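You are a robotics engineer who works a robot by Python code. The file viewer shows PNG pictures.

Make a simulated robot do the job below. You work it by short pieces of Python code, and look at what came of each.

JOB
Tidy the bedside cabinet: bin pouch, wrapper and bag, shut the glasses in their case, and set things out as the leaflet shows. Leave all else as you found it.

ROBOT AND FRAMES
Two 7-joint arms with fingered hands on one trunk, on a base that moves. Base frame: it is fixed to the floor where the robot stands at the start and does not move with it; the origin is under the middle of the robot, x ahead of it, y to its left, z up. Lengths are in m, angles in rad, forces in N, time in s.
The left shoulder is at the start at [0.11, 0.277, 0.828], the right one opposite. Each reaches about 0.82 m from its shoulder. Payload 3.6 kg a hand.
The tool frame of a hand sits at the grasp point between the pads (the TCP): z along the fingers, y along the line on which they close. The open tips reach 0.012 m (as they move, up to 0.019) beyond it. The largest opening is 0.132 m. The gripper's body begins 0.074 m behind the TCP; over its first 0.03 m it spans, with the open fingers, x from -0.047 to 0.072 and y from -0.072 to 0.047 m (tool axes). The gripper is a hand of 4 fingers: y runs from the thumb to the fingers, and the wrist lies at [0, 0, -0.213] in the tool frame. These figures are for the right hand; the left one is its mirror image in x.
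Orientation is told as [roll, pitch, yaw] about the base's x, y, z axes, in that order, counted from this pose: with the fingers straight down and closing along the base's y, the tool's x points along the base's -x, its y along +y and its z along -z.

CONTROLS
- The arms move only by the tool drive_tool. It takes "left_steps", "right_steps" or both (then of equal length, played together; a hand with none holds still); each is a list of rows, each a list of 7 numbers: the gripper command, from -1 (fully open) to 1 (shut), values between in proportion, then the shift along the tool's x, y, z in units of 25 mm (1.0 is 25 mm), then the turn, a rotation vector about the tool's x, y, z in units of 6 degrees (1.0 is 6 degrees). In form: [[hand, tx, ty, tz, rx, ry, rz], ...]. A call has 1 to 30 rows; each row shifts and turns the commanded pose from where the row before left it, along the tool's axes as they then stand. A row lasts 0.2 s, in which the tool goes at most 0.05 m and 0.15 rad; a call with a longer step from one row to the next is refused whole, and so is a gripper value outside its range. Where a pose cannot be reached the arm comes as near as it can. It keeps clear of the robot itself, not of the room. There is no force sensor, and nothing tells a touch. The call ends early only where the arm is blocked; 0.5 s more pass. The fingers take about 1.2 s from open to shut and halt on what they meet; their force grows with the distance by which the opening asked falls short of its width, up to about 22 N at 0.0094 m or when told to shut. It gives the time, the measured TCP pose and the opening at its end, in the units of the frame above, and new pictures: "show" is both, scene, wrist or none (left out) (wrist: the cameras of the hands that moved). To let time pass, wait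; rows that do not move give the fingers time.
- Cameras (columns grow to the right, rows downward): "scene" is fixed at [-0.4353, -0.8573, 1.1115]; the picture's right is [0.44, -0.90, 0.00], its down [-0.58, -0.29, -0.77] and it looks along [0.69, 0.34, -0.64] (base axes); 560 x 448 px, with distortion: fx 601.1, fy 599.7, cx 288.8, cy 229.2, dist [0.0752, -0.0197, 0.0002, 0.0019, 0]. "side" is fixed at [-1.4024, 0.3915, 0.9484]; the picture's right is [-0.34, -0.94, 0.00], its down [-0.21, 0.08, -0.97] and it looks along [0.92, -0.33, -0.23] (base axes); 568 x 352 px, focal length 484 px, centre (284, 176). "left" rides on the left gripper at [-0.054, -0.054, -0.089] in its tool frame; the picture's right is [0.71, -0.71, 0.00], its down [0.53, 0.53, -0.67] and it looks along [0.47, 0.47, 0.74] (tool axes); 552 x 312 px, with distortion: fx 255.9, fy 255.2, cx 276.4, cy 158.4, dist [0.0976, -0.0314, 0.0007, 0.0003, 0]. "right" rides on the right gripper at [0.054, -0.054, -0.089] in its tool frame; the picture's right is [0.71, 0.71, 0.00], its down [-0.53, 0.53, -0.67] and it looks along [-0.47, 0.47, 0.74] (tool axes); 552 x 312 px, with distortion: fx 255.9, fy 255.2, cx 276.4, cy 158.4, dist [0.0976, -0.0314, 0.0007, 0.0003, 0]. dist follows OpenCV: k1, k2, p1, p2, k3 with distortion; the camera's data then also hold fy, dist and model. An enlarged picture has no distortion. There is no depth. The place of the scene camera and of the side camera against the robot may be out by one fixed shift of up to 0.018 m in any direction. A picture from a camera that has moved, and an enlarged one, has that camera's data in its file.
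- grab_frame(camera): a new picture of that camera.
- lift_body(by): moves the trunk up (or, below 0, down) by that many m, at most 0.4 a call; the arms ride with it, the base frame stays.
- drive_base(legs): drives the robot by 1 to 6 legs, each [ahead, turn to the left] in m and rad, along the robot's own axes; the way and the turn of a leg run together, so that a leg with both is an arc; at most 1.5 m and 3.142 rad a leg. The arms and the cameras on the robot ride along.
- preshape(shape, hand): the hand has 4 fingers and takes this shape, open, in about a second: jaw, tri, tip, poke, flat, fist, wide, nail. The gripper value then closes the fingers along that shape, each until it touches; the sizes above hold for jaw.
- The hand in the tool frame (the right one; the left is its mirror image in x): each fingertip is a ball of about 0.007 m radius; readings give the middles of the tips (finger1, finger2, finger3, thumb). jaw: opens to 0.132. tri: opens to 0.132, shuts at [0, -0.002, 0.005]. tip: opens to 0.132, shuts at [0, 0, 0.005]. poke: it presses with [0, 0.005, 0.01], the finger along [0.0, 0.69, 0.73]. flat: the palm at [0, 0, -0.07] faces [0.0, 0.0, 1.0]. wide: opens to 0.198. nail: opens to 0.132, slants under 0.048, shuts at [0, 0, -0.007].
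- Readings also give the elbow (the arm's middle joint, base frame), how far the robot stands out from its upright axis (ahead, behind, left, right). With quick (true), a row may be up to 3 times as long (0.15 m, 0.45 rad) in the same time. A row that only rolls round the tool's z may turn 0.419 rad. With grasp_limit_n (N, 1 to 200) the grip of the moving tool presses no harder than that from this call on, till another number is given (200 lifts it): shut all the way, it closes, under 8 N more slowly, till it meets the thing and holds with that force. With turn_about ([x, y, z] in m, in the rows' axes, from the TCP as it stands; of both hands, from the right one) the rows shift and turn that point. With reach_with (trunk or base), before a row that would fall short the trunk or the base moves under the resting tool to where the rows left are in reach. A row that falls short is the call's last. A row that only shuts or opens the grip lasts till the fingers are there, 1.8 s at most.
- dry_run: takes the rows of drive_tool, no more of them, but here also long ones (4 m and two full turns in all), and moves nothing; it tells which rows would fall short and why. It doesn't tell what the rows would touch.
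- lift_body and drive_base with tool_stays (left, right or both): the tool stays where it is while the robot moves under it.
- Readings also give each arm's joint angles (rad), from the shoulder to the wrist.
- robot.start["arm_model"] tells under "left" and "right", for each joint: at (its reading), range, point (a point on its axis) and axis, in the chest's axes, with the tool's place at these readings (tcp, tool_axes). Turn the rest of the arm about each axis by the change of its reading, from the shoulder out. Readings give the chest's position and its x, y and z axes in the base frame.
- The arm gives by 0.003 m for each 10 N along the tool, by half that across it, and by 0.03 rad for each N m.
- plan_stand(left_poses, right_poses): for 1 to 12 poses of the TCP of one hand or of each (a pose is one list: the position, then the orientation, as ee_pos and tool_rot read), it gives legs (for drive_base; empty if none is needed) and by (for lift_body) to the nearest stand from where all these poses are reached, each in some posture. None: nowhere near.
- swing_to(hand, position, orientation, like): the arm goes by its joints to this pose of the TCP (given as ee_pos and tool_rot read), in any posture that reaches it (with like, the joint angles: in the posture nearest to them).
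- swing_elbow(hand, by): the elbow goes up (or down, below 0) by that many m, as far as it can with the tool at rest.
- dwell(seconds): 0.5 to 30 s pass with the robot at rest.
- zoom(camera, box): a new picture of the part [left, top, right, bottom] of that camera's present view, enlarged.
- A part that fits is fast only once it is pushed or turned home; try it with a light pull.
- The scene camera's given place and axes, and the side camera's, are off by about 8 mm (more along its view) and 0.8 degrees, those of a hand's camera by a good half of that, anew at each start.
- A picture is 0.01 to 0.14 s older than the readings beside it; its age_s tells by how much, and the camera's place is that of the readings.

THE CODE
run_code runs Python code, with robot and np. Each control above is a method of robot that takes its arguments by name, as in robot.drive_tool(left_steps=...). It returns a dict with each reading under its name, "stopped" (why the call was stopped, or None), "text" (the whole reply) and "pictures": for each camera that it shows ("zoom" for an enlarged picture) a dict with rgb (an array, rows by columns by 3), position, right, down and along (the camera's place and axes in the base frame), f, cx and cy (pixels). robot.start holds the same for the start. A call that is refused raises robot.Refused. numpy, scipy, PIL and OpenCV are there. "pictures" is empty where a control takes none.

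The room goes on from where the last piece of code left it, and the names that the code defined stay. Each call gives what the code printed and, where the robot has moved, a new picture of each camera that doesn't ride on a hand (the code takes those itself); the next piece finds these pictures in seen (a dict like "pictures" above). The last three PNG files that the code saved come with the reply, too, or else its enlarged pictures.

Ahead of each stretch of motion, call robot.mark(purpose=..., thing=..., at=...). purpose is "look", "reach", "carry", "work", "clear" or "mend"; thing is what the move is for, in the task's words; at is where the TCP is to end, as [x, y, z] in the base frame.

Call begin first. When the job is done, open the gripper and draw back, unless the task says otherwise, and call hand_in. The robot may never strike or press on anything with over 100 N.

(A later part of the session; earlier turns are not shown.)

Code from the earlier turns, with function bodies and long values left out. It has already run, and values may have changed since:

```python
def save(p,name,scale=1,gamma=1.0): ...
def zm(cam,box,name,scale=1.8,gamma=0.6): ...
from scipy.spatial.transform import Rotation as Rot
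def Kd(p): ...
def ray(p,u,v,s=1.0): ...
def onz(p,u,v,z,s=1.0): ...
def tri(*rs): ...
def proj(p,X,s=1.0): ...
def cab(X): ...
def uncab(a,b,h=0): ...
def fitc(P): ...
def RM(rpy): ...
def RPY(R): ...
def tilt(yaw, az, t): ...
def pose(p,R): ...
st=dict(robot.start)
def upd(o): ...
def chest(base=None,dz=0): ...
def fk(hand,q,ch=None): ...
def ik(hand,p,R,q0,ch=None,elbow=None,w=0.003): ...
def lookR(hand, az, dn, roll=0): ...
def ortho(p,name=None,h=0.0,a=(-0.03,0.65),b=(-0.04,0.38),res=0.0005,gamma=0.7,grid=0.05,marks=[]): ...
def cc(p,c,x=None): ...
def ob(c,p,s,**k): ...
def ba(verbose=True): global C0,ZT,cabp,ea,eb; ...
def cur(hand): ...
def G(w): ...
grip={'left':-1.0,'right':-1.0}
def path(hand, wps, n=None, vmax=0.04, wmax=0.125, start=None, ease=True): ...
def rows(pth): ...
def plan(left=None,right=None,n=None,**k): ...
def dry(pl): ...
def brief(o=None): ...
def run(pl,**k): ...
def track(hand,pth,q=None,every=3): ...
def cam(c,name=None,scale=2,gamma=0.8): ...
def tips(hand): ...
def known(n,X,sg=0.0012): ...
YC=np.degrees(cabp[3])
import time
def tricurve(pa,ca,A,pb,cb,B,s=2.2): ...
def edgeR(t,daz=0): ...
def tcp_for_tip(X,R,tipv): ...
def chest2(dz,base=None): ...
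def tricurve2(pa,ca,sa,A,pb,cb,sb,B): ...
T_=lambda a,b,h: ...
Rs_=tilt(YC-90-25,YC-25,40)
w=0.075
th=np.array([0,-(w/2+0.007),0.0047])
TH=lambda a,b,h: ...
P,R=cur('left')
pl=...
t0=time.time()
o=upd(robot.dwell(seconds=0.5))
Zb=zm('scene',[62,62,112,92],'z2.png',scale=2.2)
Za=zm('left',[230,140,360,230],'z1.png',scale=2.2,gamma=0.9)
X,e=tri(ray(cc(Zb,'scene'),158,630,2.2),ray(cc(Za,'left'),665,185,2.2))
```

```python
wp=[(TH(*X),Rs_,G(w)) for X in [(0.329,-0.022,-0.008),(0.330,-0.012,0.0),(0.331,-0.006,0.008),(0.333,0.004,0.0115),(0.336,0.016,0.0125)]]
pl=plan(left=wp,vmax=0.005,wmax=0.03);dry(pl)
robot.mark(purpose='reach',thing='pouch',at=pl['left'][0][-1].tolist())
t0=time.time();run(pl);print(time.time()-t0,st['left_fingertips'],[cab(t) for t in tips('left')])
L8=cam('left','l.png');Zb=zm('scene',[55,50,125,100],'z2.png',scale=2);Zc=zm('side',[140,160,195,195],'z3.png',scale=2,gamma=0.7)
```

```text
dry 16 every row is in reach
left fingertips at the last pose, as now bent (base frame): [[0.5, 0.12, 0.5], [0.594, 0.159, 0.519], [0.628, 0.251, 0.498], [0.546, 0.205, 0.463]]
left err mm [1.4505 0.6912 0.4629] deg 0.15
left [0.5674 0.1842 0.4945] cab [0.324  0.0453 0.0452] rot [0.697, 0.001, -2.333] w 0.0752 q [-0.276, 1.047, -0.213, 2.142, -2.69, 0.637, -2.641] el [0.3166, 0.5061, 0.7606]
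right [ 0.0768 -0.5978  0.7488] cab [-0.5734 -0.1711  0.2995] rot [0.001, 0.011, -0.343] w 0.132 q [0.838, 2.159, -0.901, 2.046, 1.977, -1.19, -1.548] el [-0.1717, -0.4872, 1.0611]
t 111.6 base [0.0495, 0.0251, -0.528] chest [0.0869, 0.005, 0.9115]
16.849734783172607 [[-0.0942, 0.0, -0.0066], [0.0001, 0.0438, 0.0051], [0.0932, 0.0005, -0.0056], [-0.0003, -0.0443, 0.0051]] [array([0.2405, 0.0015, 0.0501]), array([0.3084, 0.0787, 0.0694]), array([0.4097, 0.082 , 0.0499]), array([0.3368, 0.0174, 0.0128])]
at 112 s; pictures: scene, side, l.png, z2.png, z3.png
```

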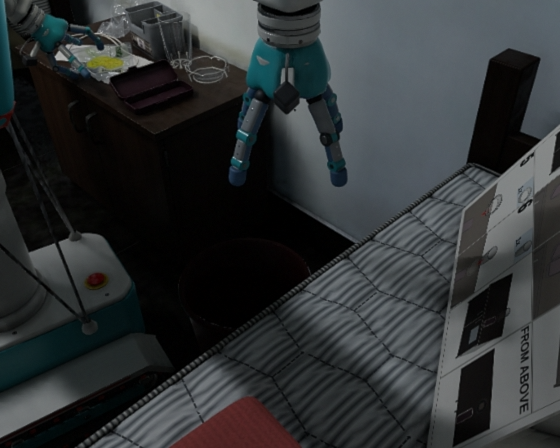

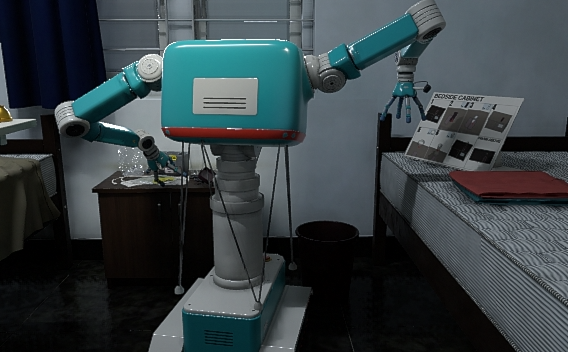

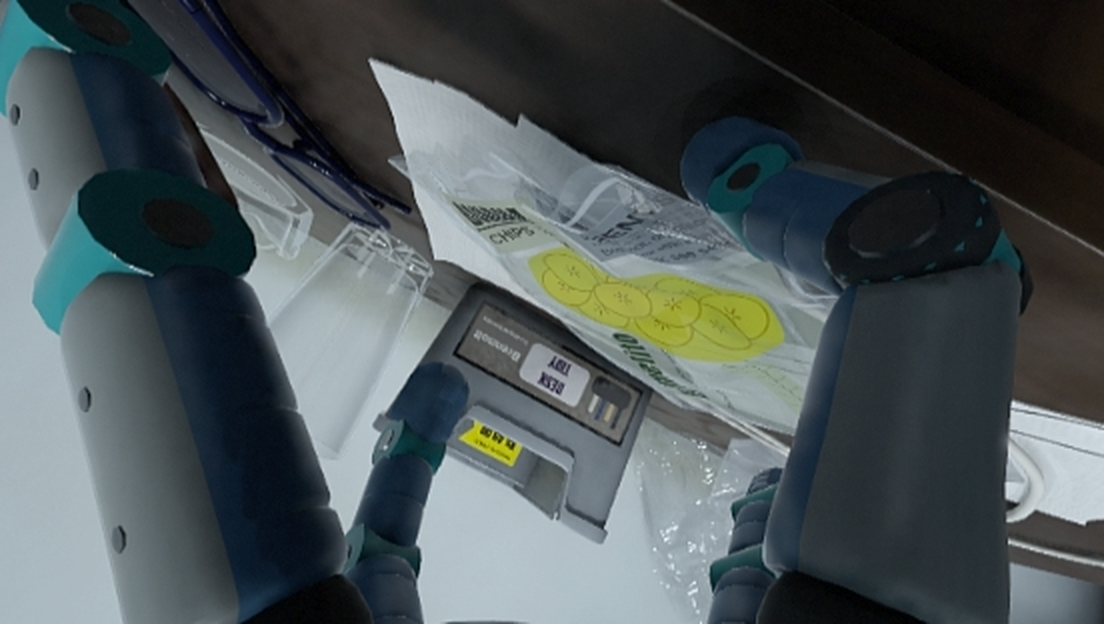

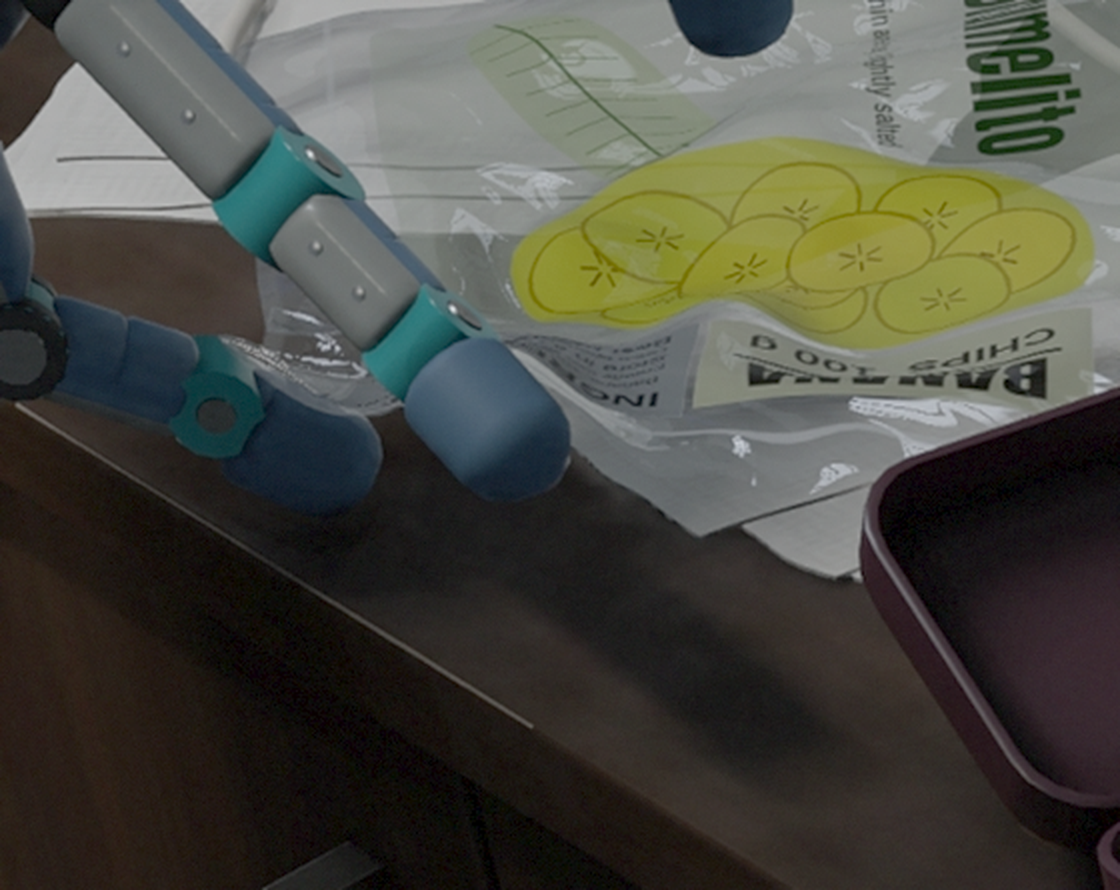

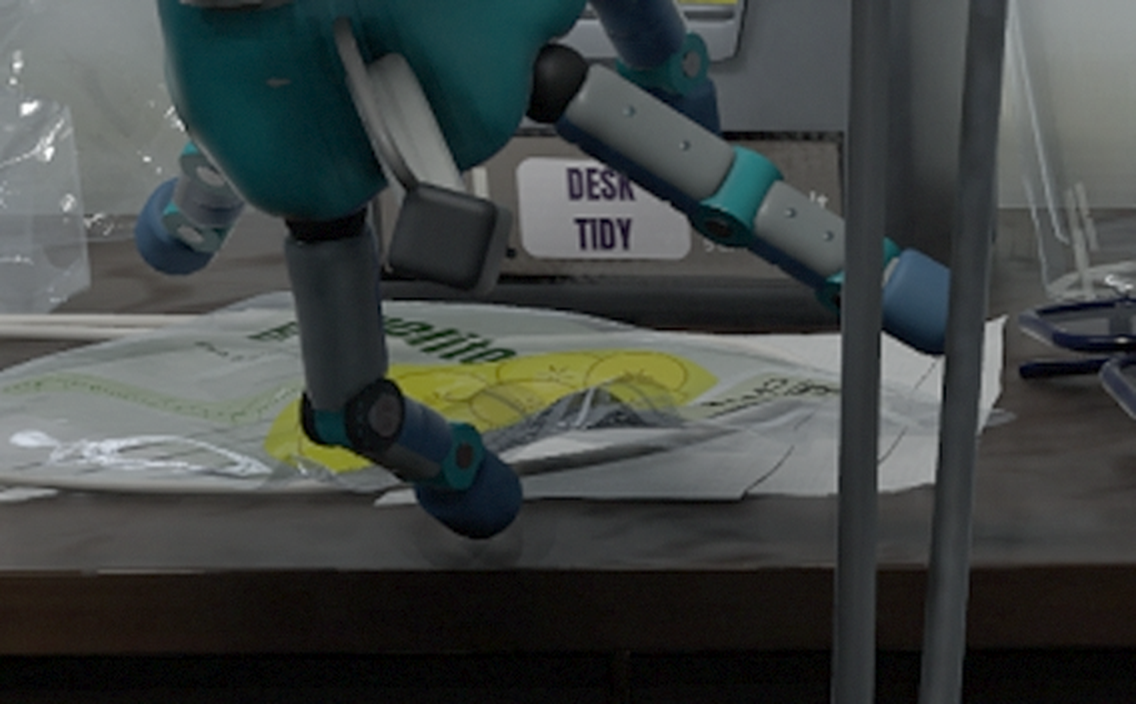

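```python
Zb=zm('scene',[62,58,102,86],'z2.png',scale=2.2);Zc=zm('side',[150,172,182,190],'z3.png',scale=2.2,gamma=0.7);Za=zm('left',[270,50,430,170],'z1.png',scale=2.2,gamma=0.7)
print(proj(cc(Zb,'scene'),tips('left'),2.2),proj(cc(Zc,'side'),tips('left'),2.2),proj(cc(Za,'left'),tips('left'),2.2))
```

```text
[[ 835.7683  571.7118]
 [1206.8629 -273.0347]
 [ 608.9986 -418.3116]
 [ 466.0838  562.9289]] [[1335.3947  213.3423]
 [ 862.5616  -93.2425]
 [  15.2224   67.6801]
 [ 534.6071  502.6456]] [[-1223.8377  -344.9207]
 [ -129.8044   822.7208]
 [  802.3603  1113.088 ]
 [  640.0146   222.6279]]
at 112 s; pictures: z2.png, z3.png, z1.png
```

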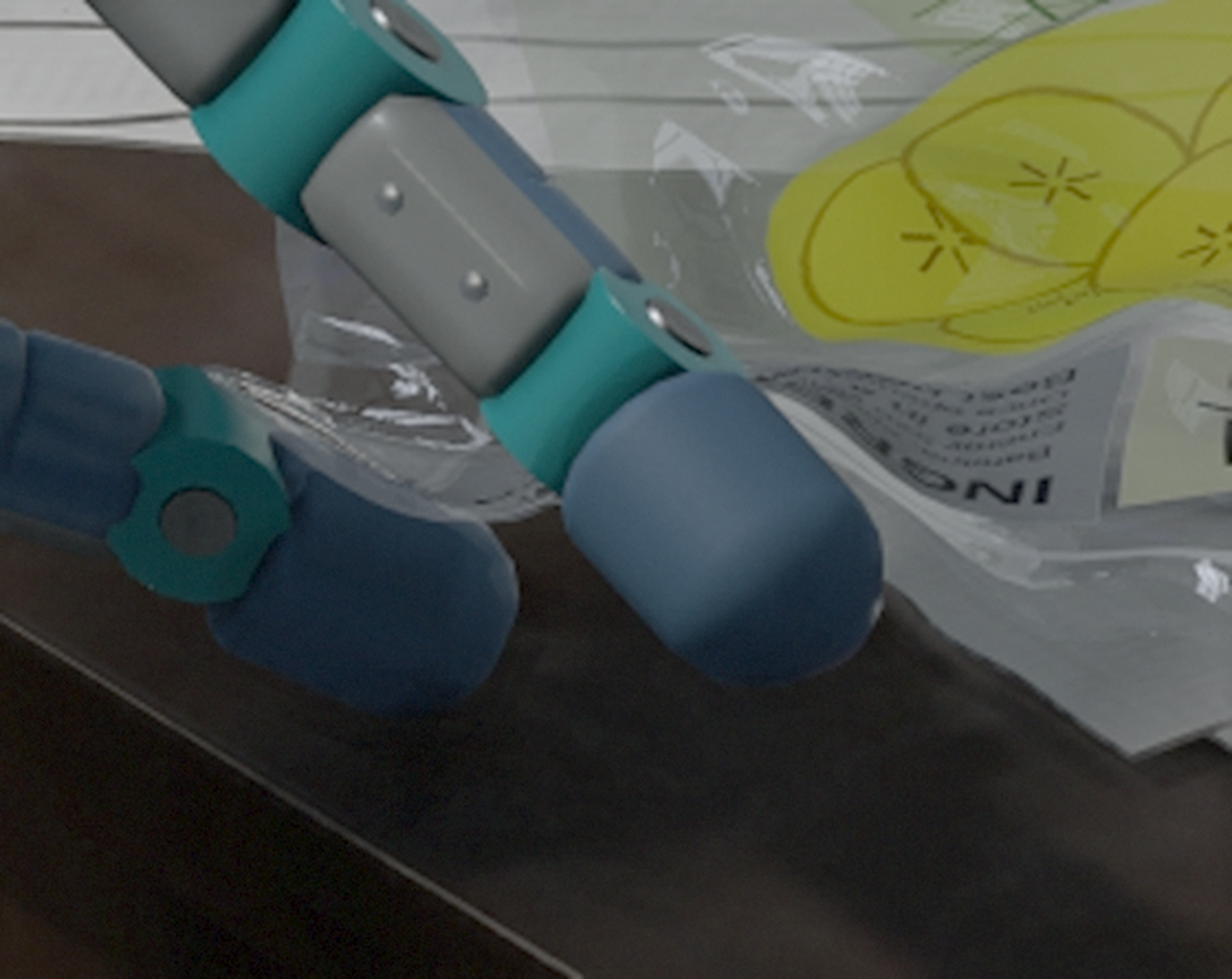

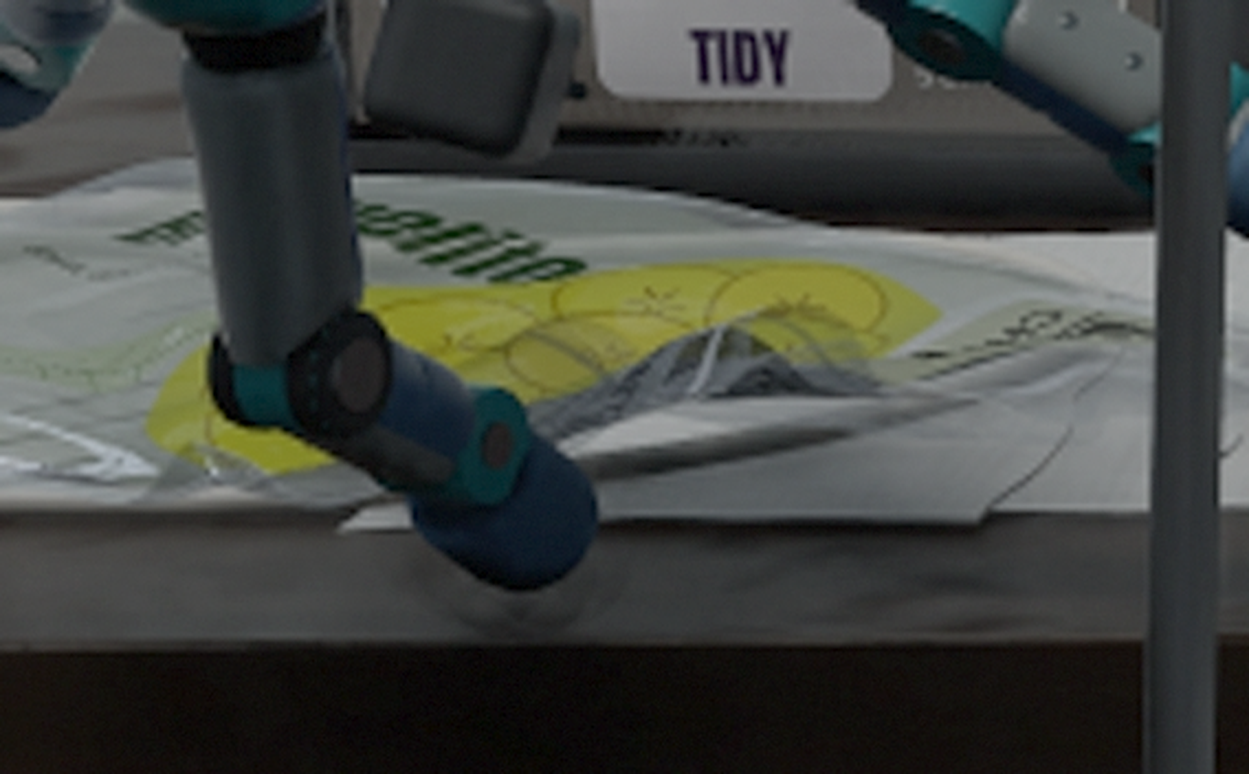

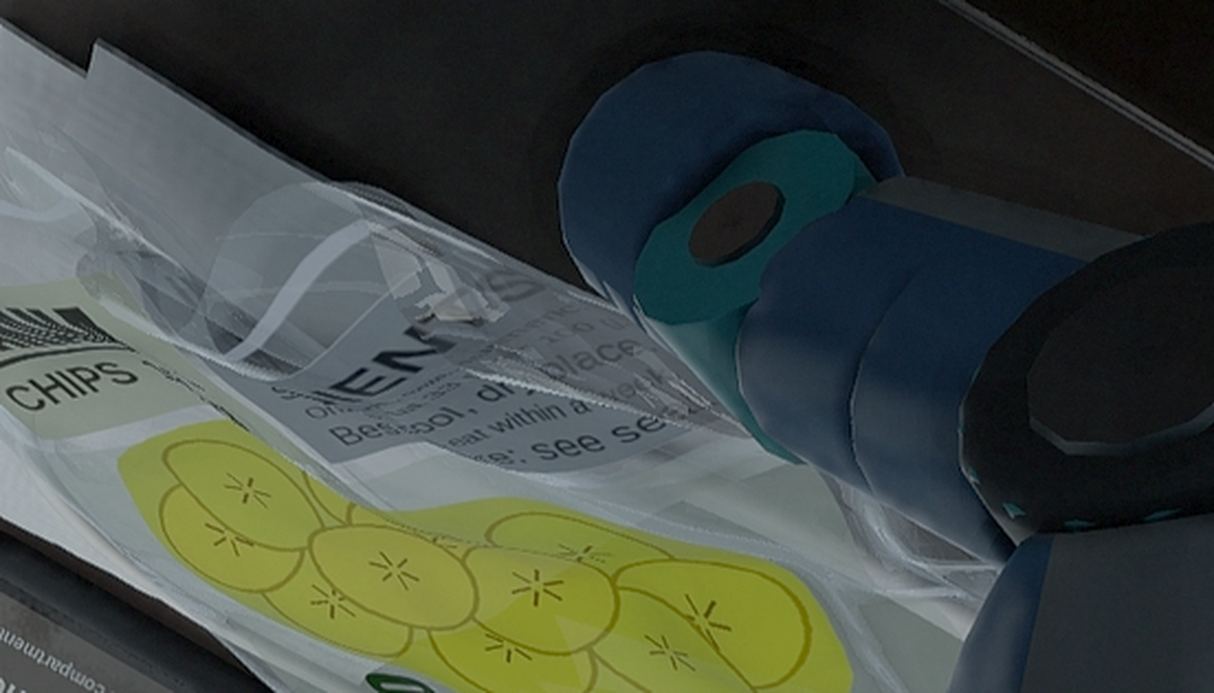

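```python
tricurve2(Za,'left',2.2,[(745,425),(690,365),(640,320),(580,288),(520,255),(460,228),(400,200),(340,182)],Zb,'scene',2.2,[(190,365),(215,372),(300,440),(400,505),(450,520),(500,522),(560,505),(640,460),(720,410)])
print();tricurve2(Za,'left',2.2,[(400,200),(340,182),(280,195),(235,240),(205,310)],Zc,'side',2.2,[(540,410),(600,375),(680,330),(750,312),(800,308),(850,325),(880,380)])
print(cab(tips('left')[3]))
```

```text
(745, 425) [202. 368.] [0.3442 0.004  0.0309] 0.0
(690, 365) [263. 411.] [0.3405 0.0063 0.0279] 0.0
(640, 320) [562. 504.] [0.3428 0.029  0.0116] 0.0
(580, 288) [545. 509.] [0.3366 0.0247 0.0148] 0.0
(520, 255) [528. 514.] [0.3309 0.0207 0.0176] 0.0
(460, 228) [349. 472.] [0.3244 0.0047 0.0288] 0.0
(400, 200) [511. 519.] [0.3213 0.0149 0.0225] 0.0
(340, 182) [353. 475.] [0.3171 0.0017 0.032 ] 0.0

(400, 200) [629. 359.] [ 0.3201 -0.0046  0.0352] 0.0
(340, 182) [653. 345.] [ 0.317  -0.0062  0.0372] 0.0
(280, 195) [677. 332.] [ 0.3147 -0.0041  0.0382] 0.0001
(235, 240) [700. 325.] [0.3137 0.0037 0.0371] 0.0
(205, 310) [728. 318.] [0.3138 0.0184 0.0344] 0.0
[0.3368 0.0174 0.0128]
at 112 s; pictures: none, as the robot has not moved
```

```python
ball=np.array([0.3368,0.0174,0.0128]);wp=[]
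for w_,d in [(0.05,[0.002,0.003,0]),(0.025,[0.003,0.006,0]),(0.008,[0.003,0.008,-0.0005])]:
    wp.append((tcp_for_tip(uncab(*(ball+d)),Rs_,[0,-(w_/2+0.007),0.0047]),Rs_,G(w_)))
pl=plan(left=wp,n=12,ease=False)
rw=rows(pl['left'])+[[G(0.004),0,0,0,0,0,0],[G(0.001),0,0,0,0,0,0],[G(0.001),0,0,0,0,0,0]]
robot.mark(purpose='reach',thing='pouch',at=pl['left'][0][-1].tolist())
t0=time.time();o=upd(robot.drive_tool(left_steps=rw));grip['left']=G(0.001);brief(o);print(time.time()-t0,st['left_fingertips'],[cab(t) for t in tips('left')])
L8=cam('left','l.png');Zb=zm('scene',[55,50,125,100],'z2.png',scale=2);Zc=zm('side',[140,160,195,195],'z3.png',scale=2,gamma=0.7)
```

```text
left [0.5575 0.2025 0.4738] cab [0.3382 0.0301 0.0245] rot [0.697, 0.001, -2.333] w 0.0095 q [-0.326, 1.03, -0.227, 2.089, -2.719, 0.548, -2.662] el [0.3028, 0.5102, 0.7594]
right [ 0.0771 -0.5981  0.7486] cab [-0.5736 -0.1707  0.2993] rot [0.001, 0.011, -0.343] w 0.132 q [0.838, 2.159, -0.901, 2.046, 1.977, -1.19, -1.546] el [-0.1676, -0.4873, 1.0652]
t 114.9 base [0.0495, 0.0251, -0.528] chest [0.0873, 0.0048, 0.9116]
24.750819444656372 [[-0.0902, 0.0001, -0.0039], [-0.0013, 0.0058, 0.0007], [0.0891, -0.0001, -0.0032], [0.0006, -0.0062, 0.0023]] [array([ 0.2576, -0.0104,  0.0274]), array([0.3349, 0.034 , 0.0277]), array([0.4198, 0.066 , 0.0269]), array([0.3401, 0.0274, 0.0187])]
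at 115 s; pictures: scene, side, l.png, z2.png, z3.png
```

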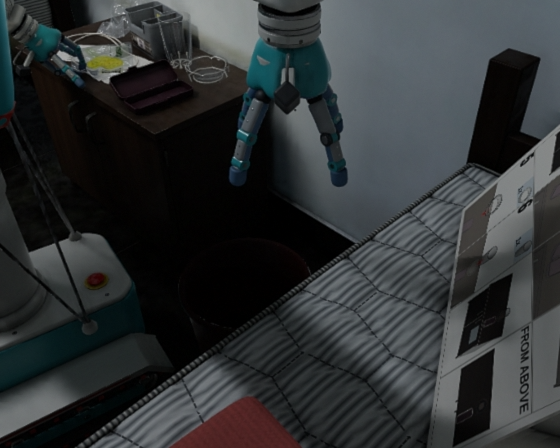

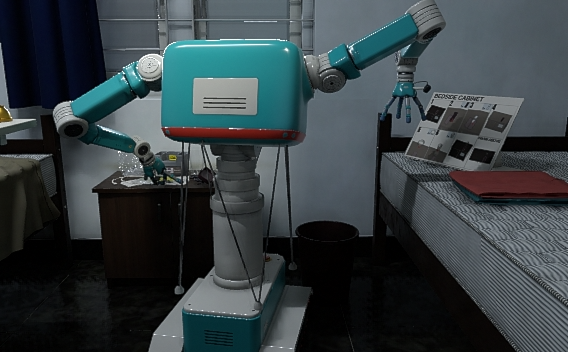

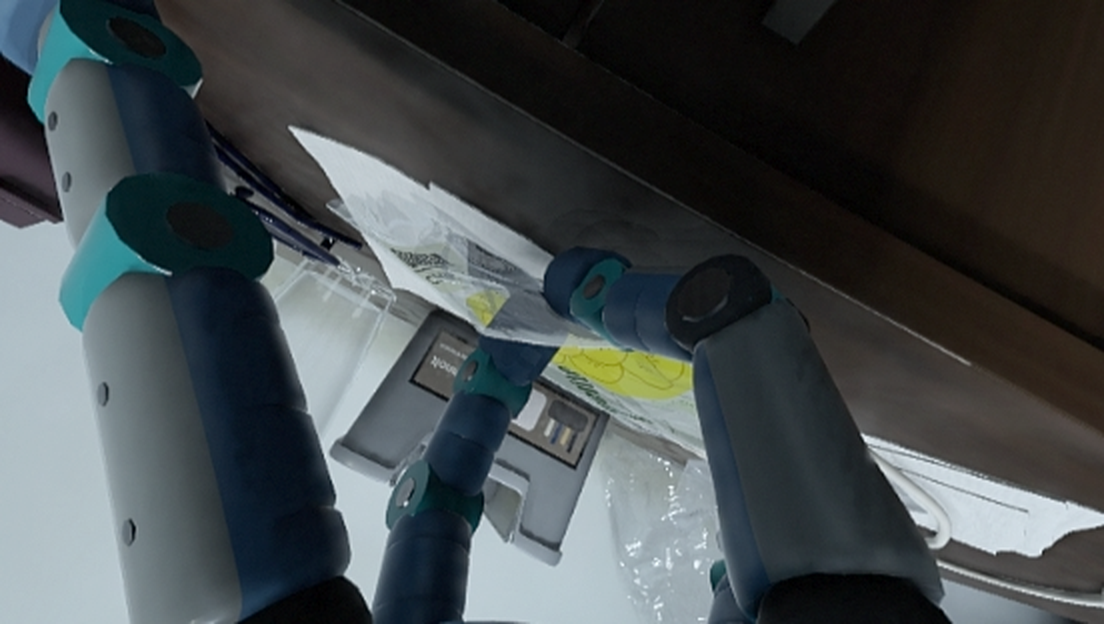

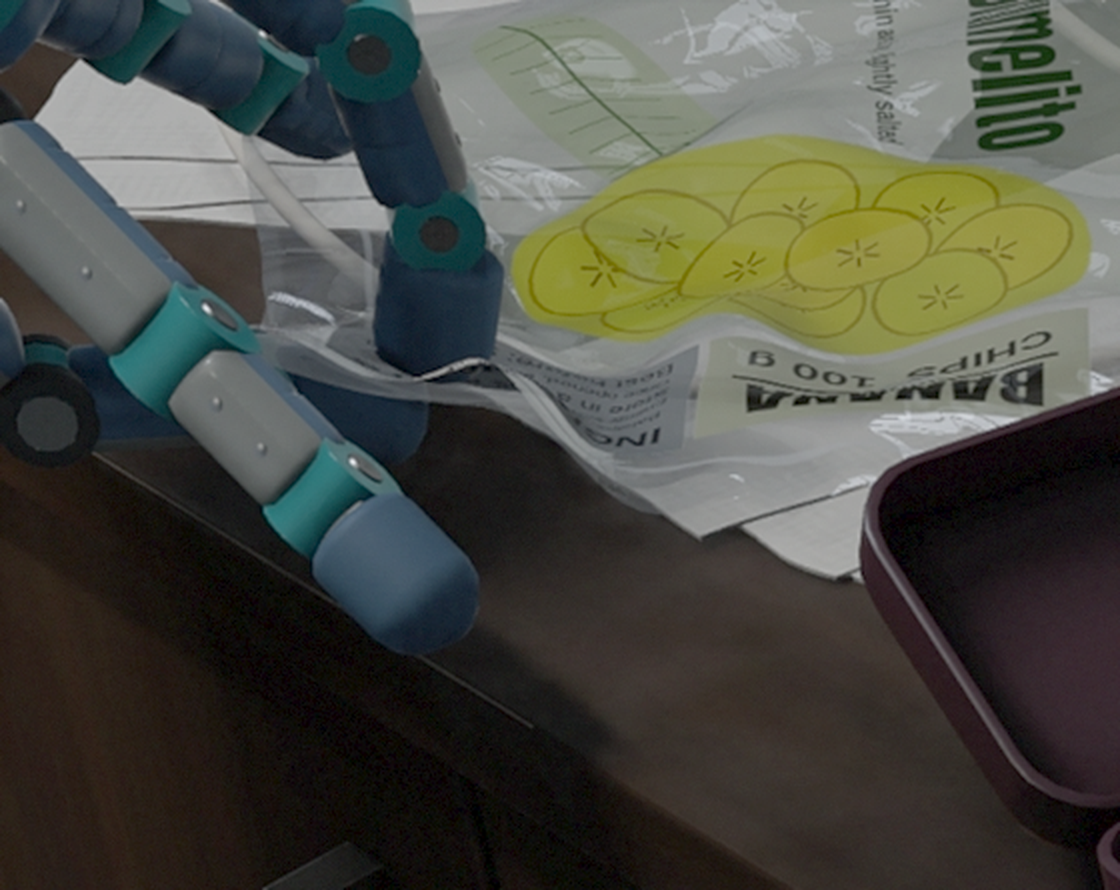

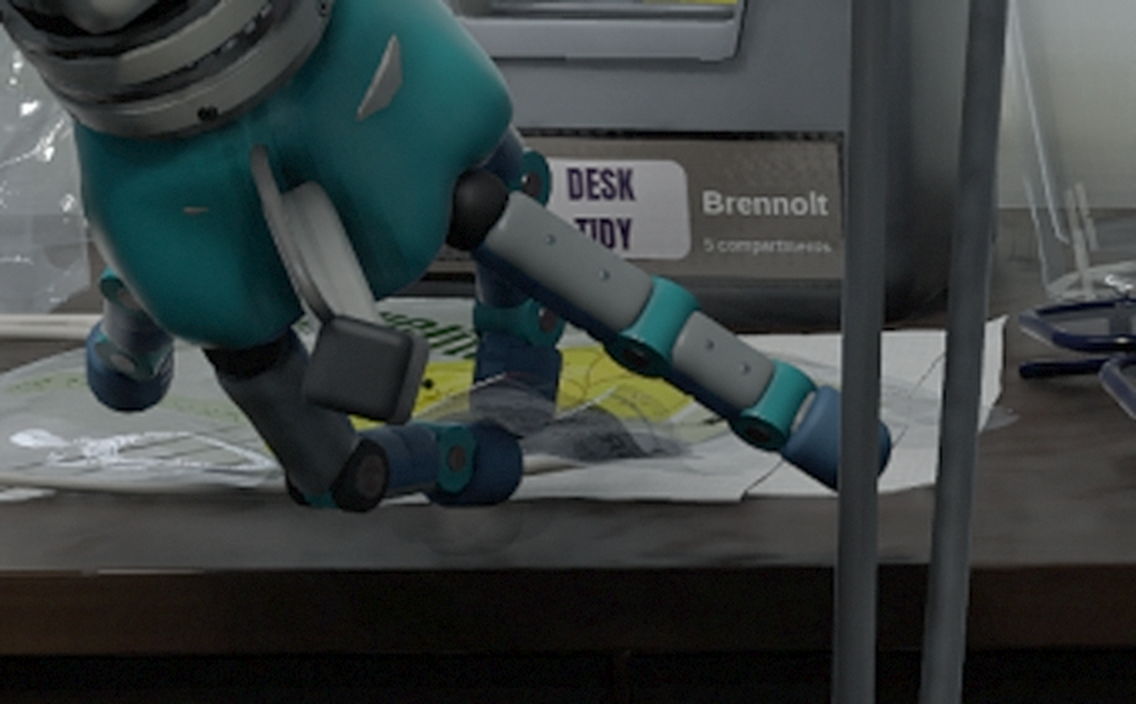

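```python
P,R=cur('left');grip['left']=1.0
pl=plan(left=[(uncab(0.343,0.042,0.048),R,1),(uncab(0.350,0.052,0.075),R,1)],n=14)
robot.mark(purpose='carry',thing='pouch',at=pl['left'][0][-1].tolist())
t0=time.time();o=upd(robot.drive_tool(left_steps=[[1,0,0,0,0,0,0]]+rows(pl['left'])));brief(o);print(time.time()-t0,st['left_fingertips'],[cab(t) for t in tips('left')])
L8=cam('left','l.png');Zb=zm('scene',[45,25,155,105],'z2.png',scale=2);Zc=zm('side',[115,150,195,195],'z3.png',scale=2,gamma=0.7)
```

```text
STOPPED stopped in row 15 (left hand): the arm was blocked; the commanded pose is now the measured one
left [0.5591 0.2016 0.4843] cab [0.3378 0.0319 0.035 ] rot [0.678, -0.05, -2.301] w 0.0089 q [-0.328, 1.077, -0.206, 2.119, -2.642, 0.569, -2.621] el [0.3124, 0.5124, 0.7706]
right [ 0.0765 -0.5985  0.7491] cab [-0.5742 -0.1712  0.2998] rot [0.001, 0.011, -0.343] w 0.132 q [0.841, 2.162, -0.901, 2.046, 1.983, -1.194, -1.55] el [-0.1719, -0.4878, 1.0609]
t 118.5 base [0.0495, 0.0251, -0.527] chest [0.0874, 0.0059, 0.9097]
28.371569871902466 [[-0.0749, 0.0, 0.0042], [-0.0013, 0.0058, 0.0007], [0.0756, -0.0005, 0.0039], [0.0006, -0.0062, 0.0023]] [array([0.2679, 0.0047, 0.0354]), array([0.3348, 0.036 , 0.0381]), array([0.4062, 0.0636, 0.0278]), array([0.3395, 0.0289, 0.0293])]
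at 119 s; pictures: scene, side, l.png, z2.png, z3.png
```

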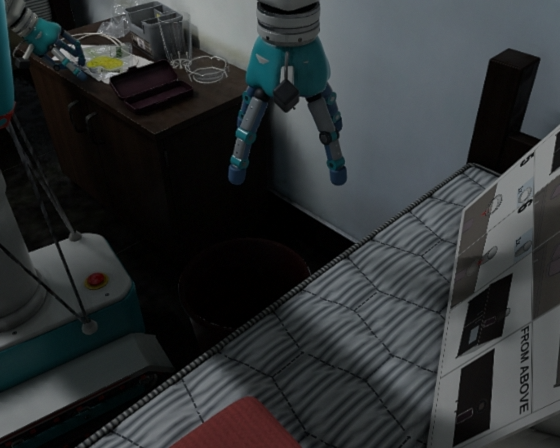

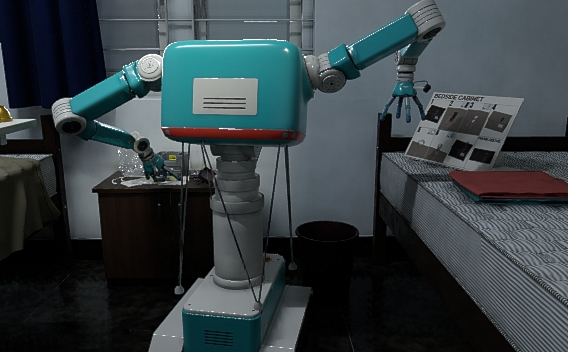

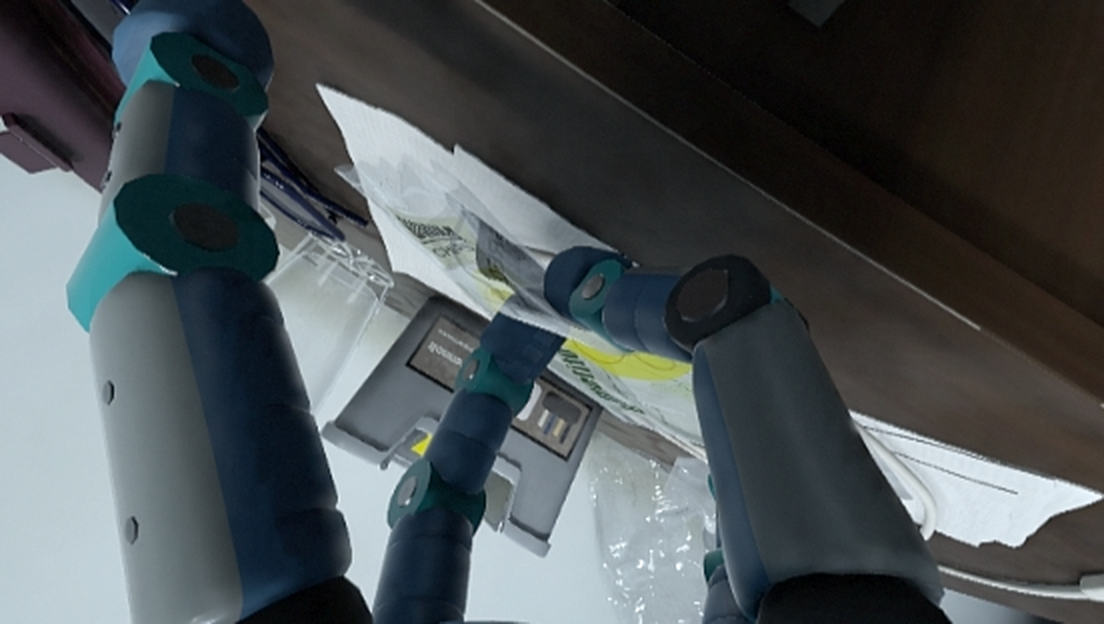

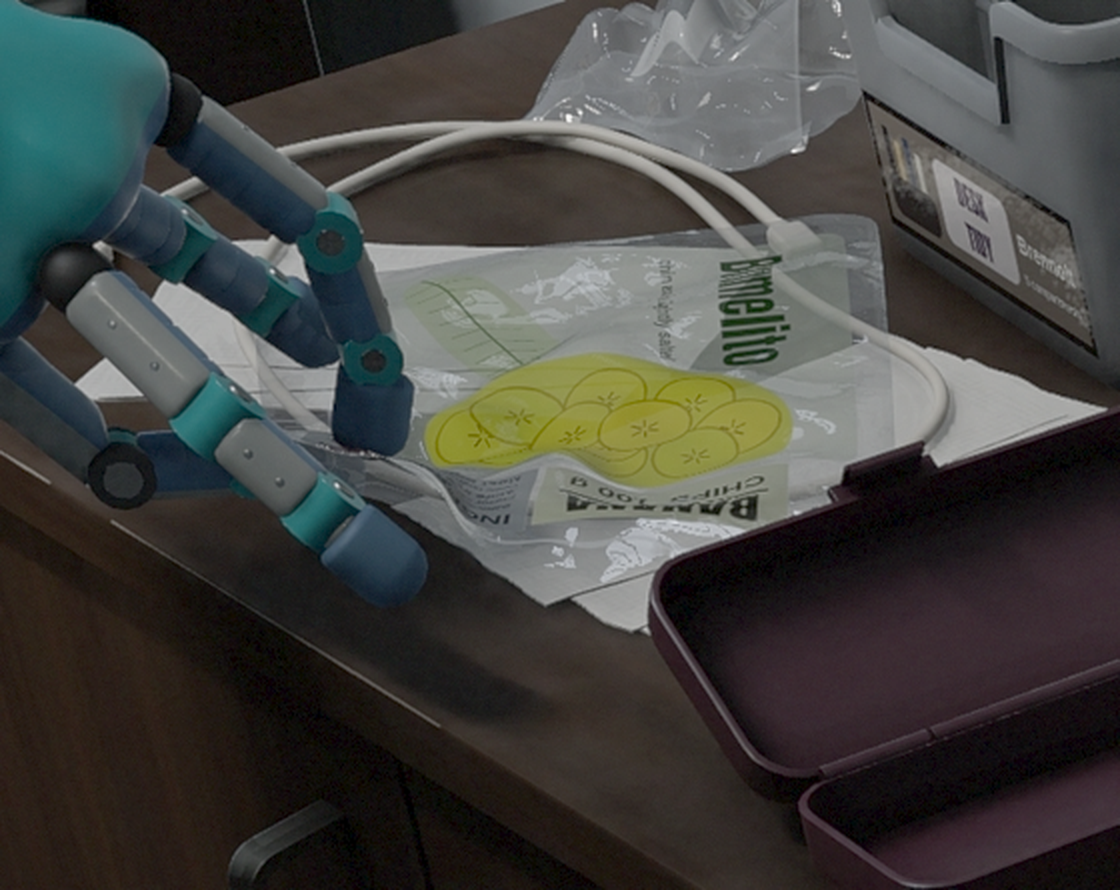

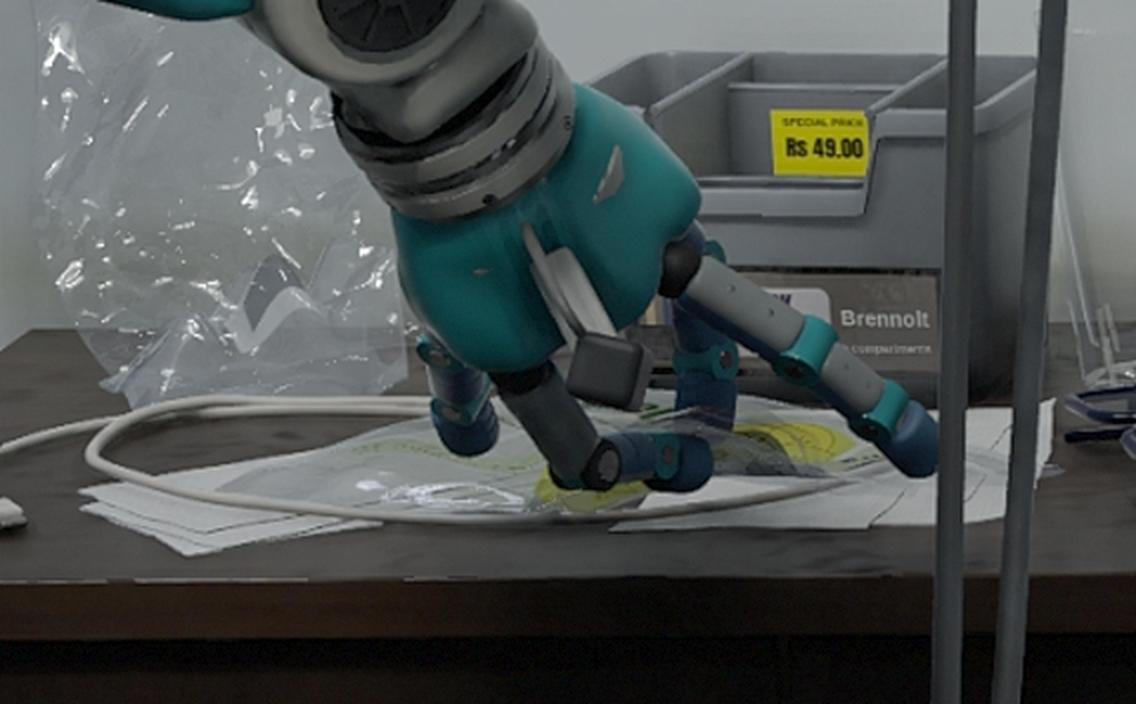

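```python
P,R=cur('left')
pl=plan(left=[(uncab(0.348,0.047,0.050),R,1)],n=24,ease=False)
robot.mark(purpose='carry',thing='pouch',at=pl['left'][0][-1].tolist())
t0=time.time();run(pl);print(time.time()-t0,st['left_fingertips'],[cab(t) for t in tips('left')])
L8=cam('left','l.png');Zb=zm('scene',[45,25,155,105],'z2.png',scale=2);Zc=zm('side',[115,150,195,195],'z3.png',scale=2,gamma=0.7)
```

```text
left err mm [-9.8375 -1.1295 -3.8327] deg 0.83
left [0.5668 0.2053 0.4955] cab [0.3438 0.038  0.0462] rot [0.672, -0.063, -2.303] w 0.0089 q [-0.321, 1.14, -0.195, 2.119, -2.583, 0.555, -2.604] el [0.3289, 0.5155, 0.7868]
right [ 0.076  -0.5964  0.7477] cab [-0.5724 -0.1723  0.2984] rot [0.003, 0.01, -0.342] w 0.132 q [0.84, 2.162, -0.901, 2.047, 1.983, -1.194, -1.55] el [-0.172, -0.4874, 1.0601]
t 123.6 base [0.0494, 0.0251, -0.527] chest [0.087, 0.0051, 0.9088]
41.10327219963074 [[-0.0749, 0.0, 0.0042], [-0.0013, 0.0058, 0.0007], [0.0755, -0.0001, 0.0045], [0.0006, -0.0062, 0.0023]] [array([0.274 , 0.0107, 0.0476]), array([0.3408, 0.0422, 0.0493]), array([0.4117, 0.0704, 0.0378]), array([0.3454, 0.035 , 0.0405])]
at 124 s; pictures: scene, side, l.png, z2.png, z3.png
```

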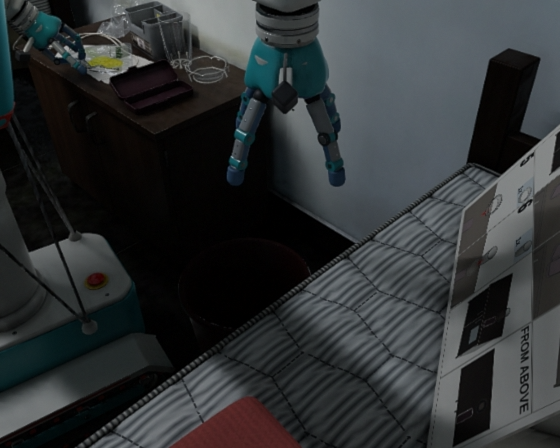

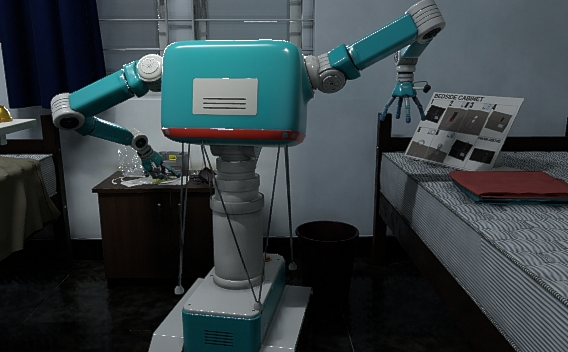

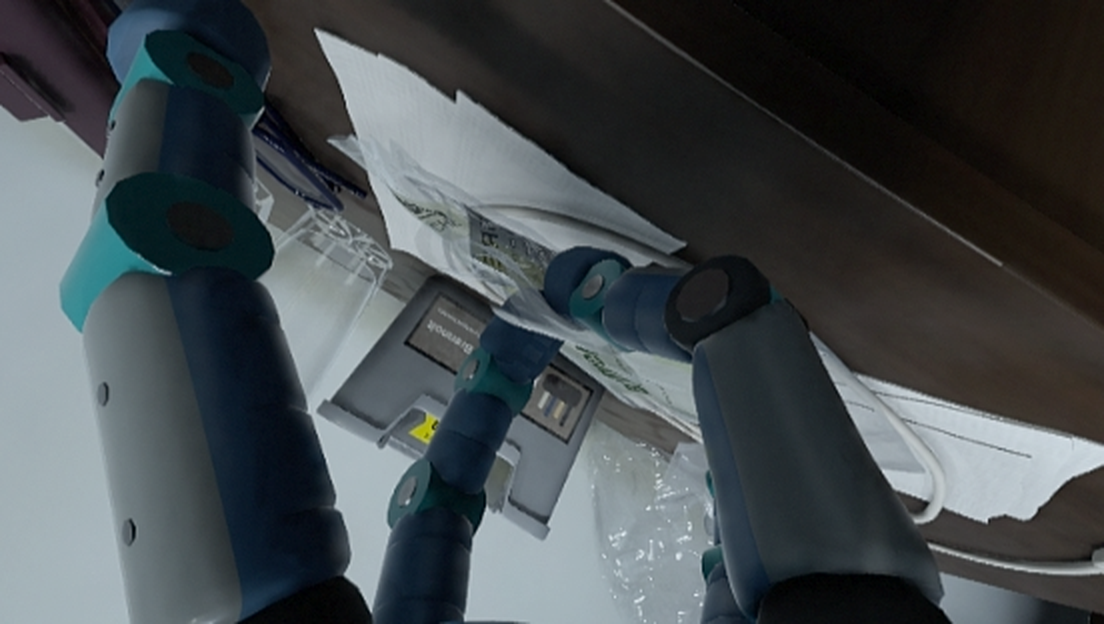

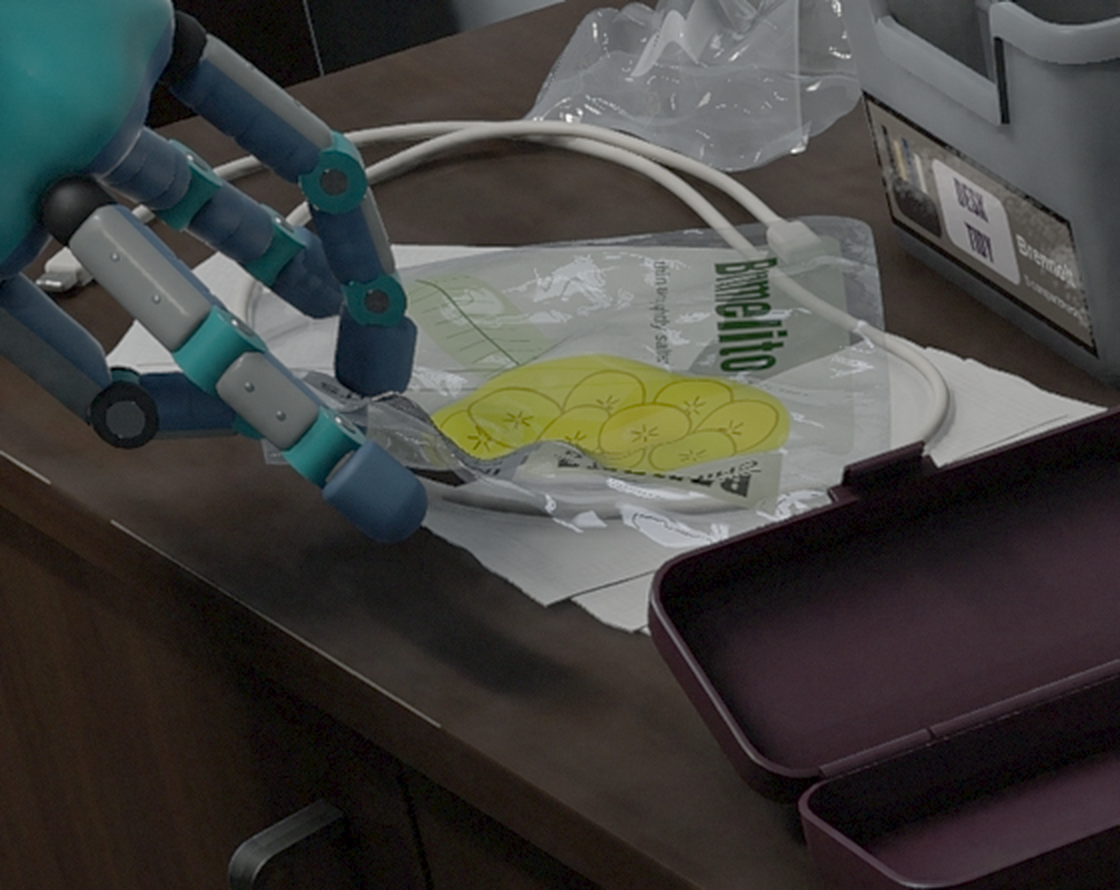

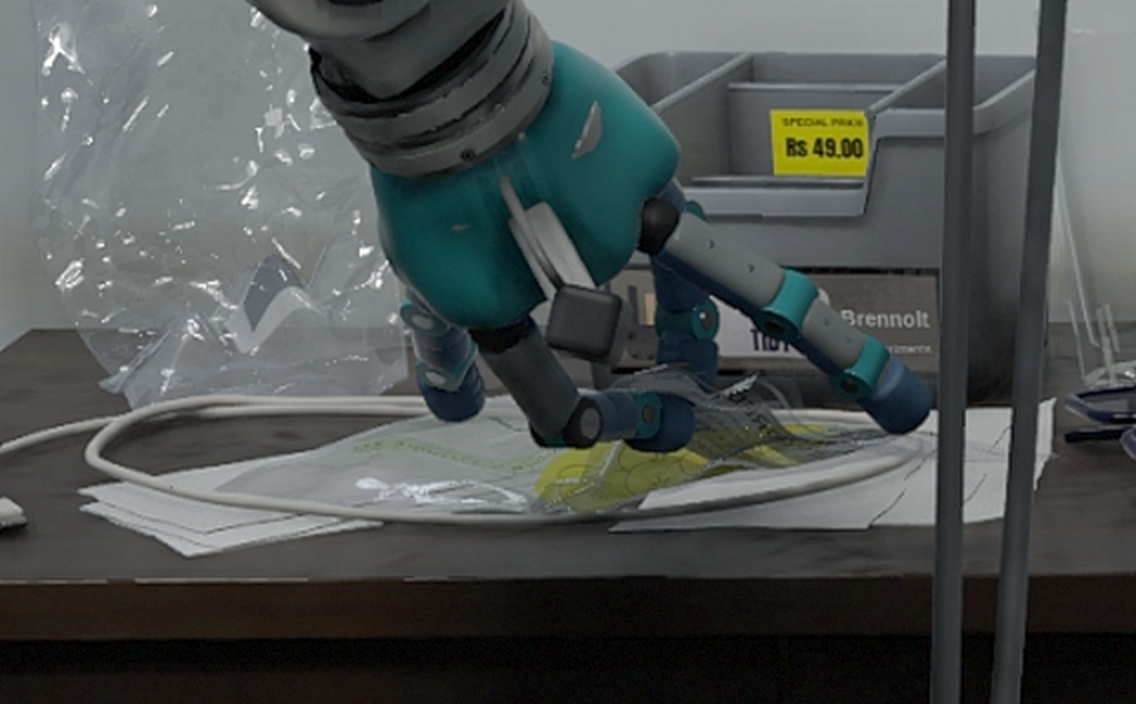

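```python
cmd=(pl['left'][0][-1],pl['left'][1][-1])
def slow(tgt,R=None,n=30,g=1,mids=[]):
    global cmd
    R=cmd[1] if R is None else R
    p=path('left',mids+[(tgt,R,g)],n=n,start=cmd,ease=False)
    t0=time.time();P0=cur('left')[0];T0=st['time_s'];o=upd(robot.drive_tool(left_steps=rows(p)))
    cmd=cur('left') if o['stopped'] else (p[0][-1],p[1][-1])
    P,Rm=cur('left');print(o['stopped'],'cab',cab(P),'lag mm',np.round((cmd[0]-P)*1000,1),'deg %.1f'%np.degrees(Rot.from_matrix(Rm.T@cmd[1]).magnitude()),'v mm/s %.1f'%(1000*np.linalg.norm(P-P0)/(st['time_s']-T0)),'w',st['left_grip_width'],st['left_fingertips'][1],st['left_fingertips'][3],'wall %.0f'%(time.time()-t0),'t',st['time_s'])
    return o
tgt=uncab(0.352,0.050,0.076);robot.mark(purpose='carry',thing='pouch',at=tgt.tolist())
slow(tgt)
Zb=zm('scene',[45,25,155,105],'z2.png',scale=2);Zc=zm('side',[115,150,195,195],'z3.png',scale=2,gamma=0.7)
```

```text
None cab [0.3514 0.039  0.063 ] lag mm [10.7 -2.9 13. ] deg 1.6 v mm/s 3.0 w 0.0081 [-0.0003, 0.0038, 0.0008] [-0.0006, -0.007, 0.0038] wall 52 t 129.8
at 130 s; pictures: scene, side, z2.png, z3.png
```

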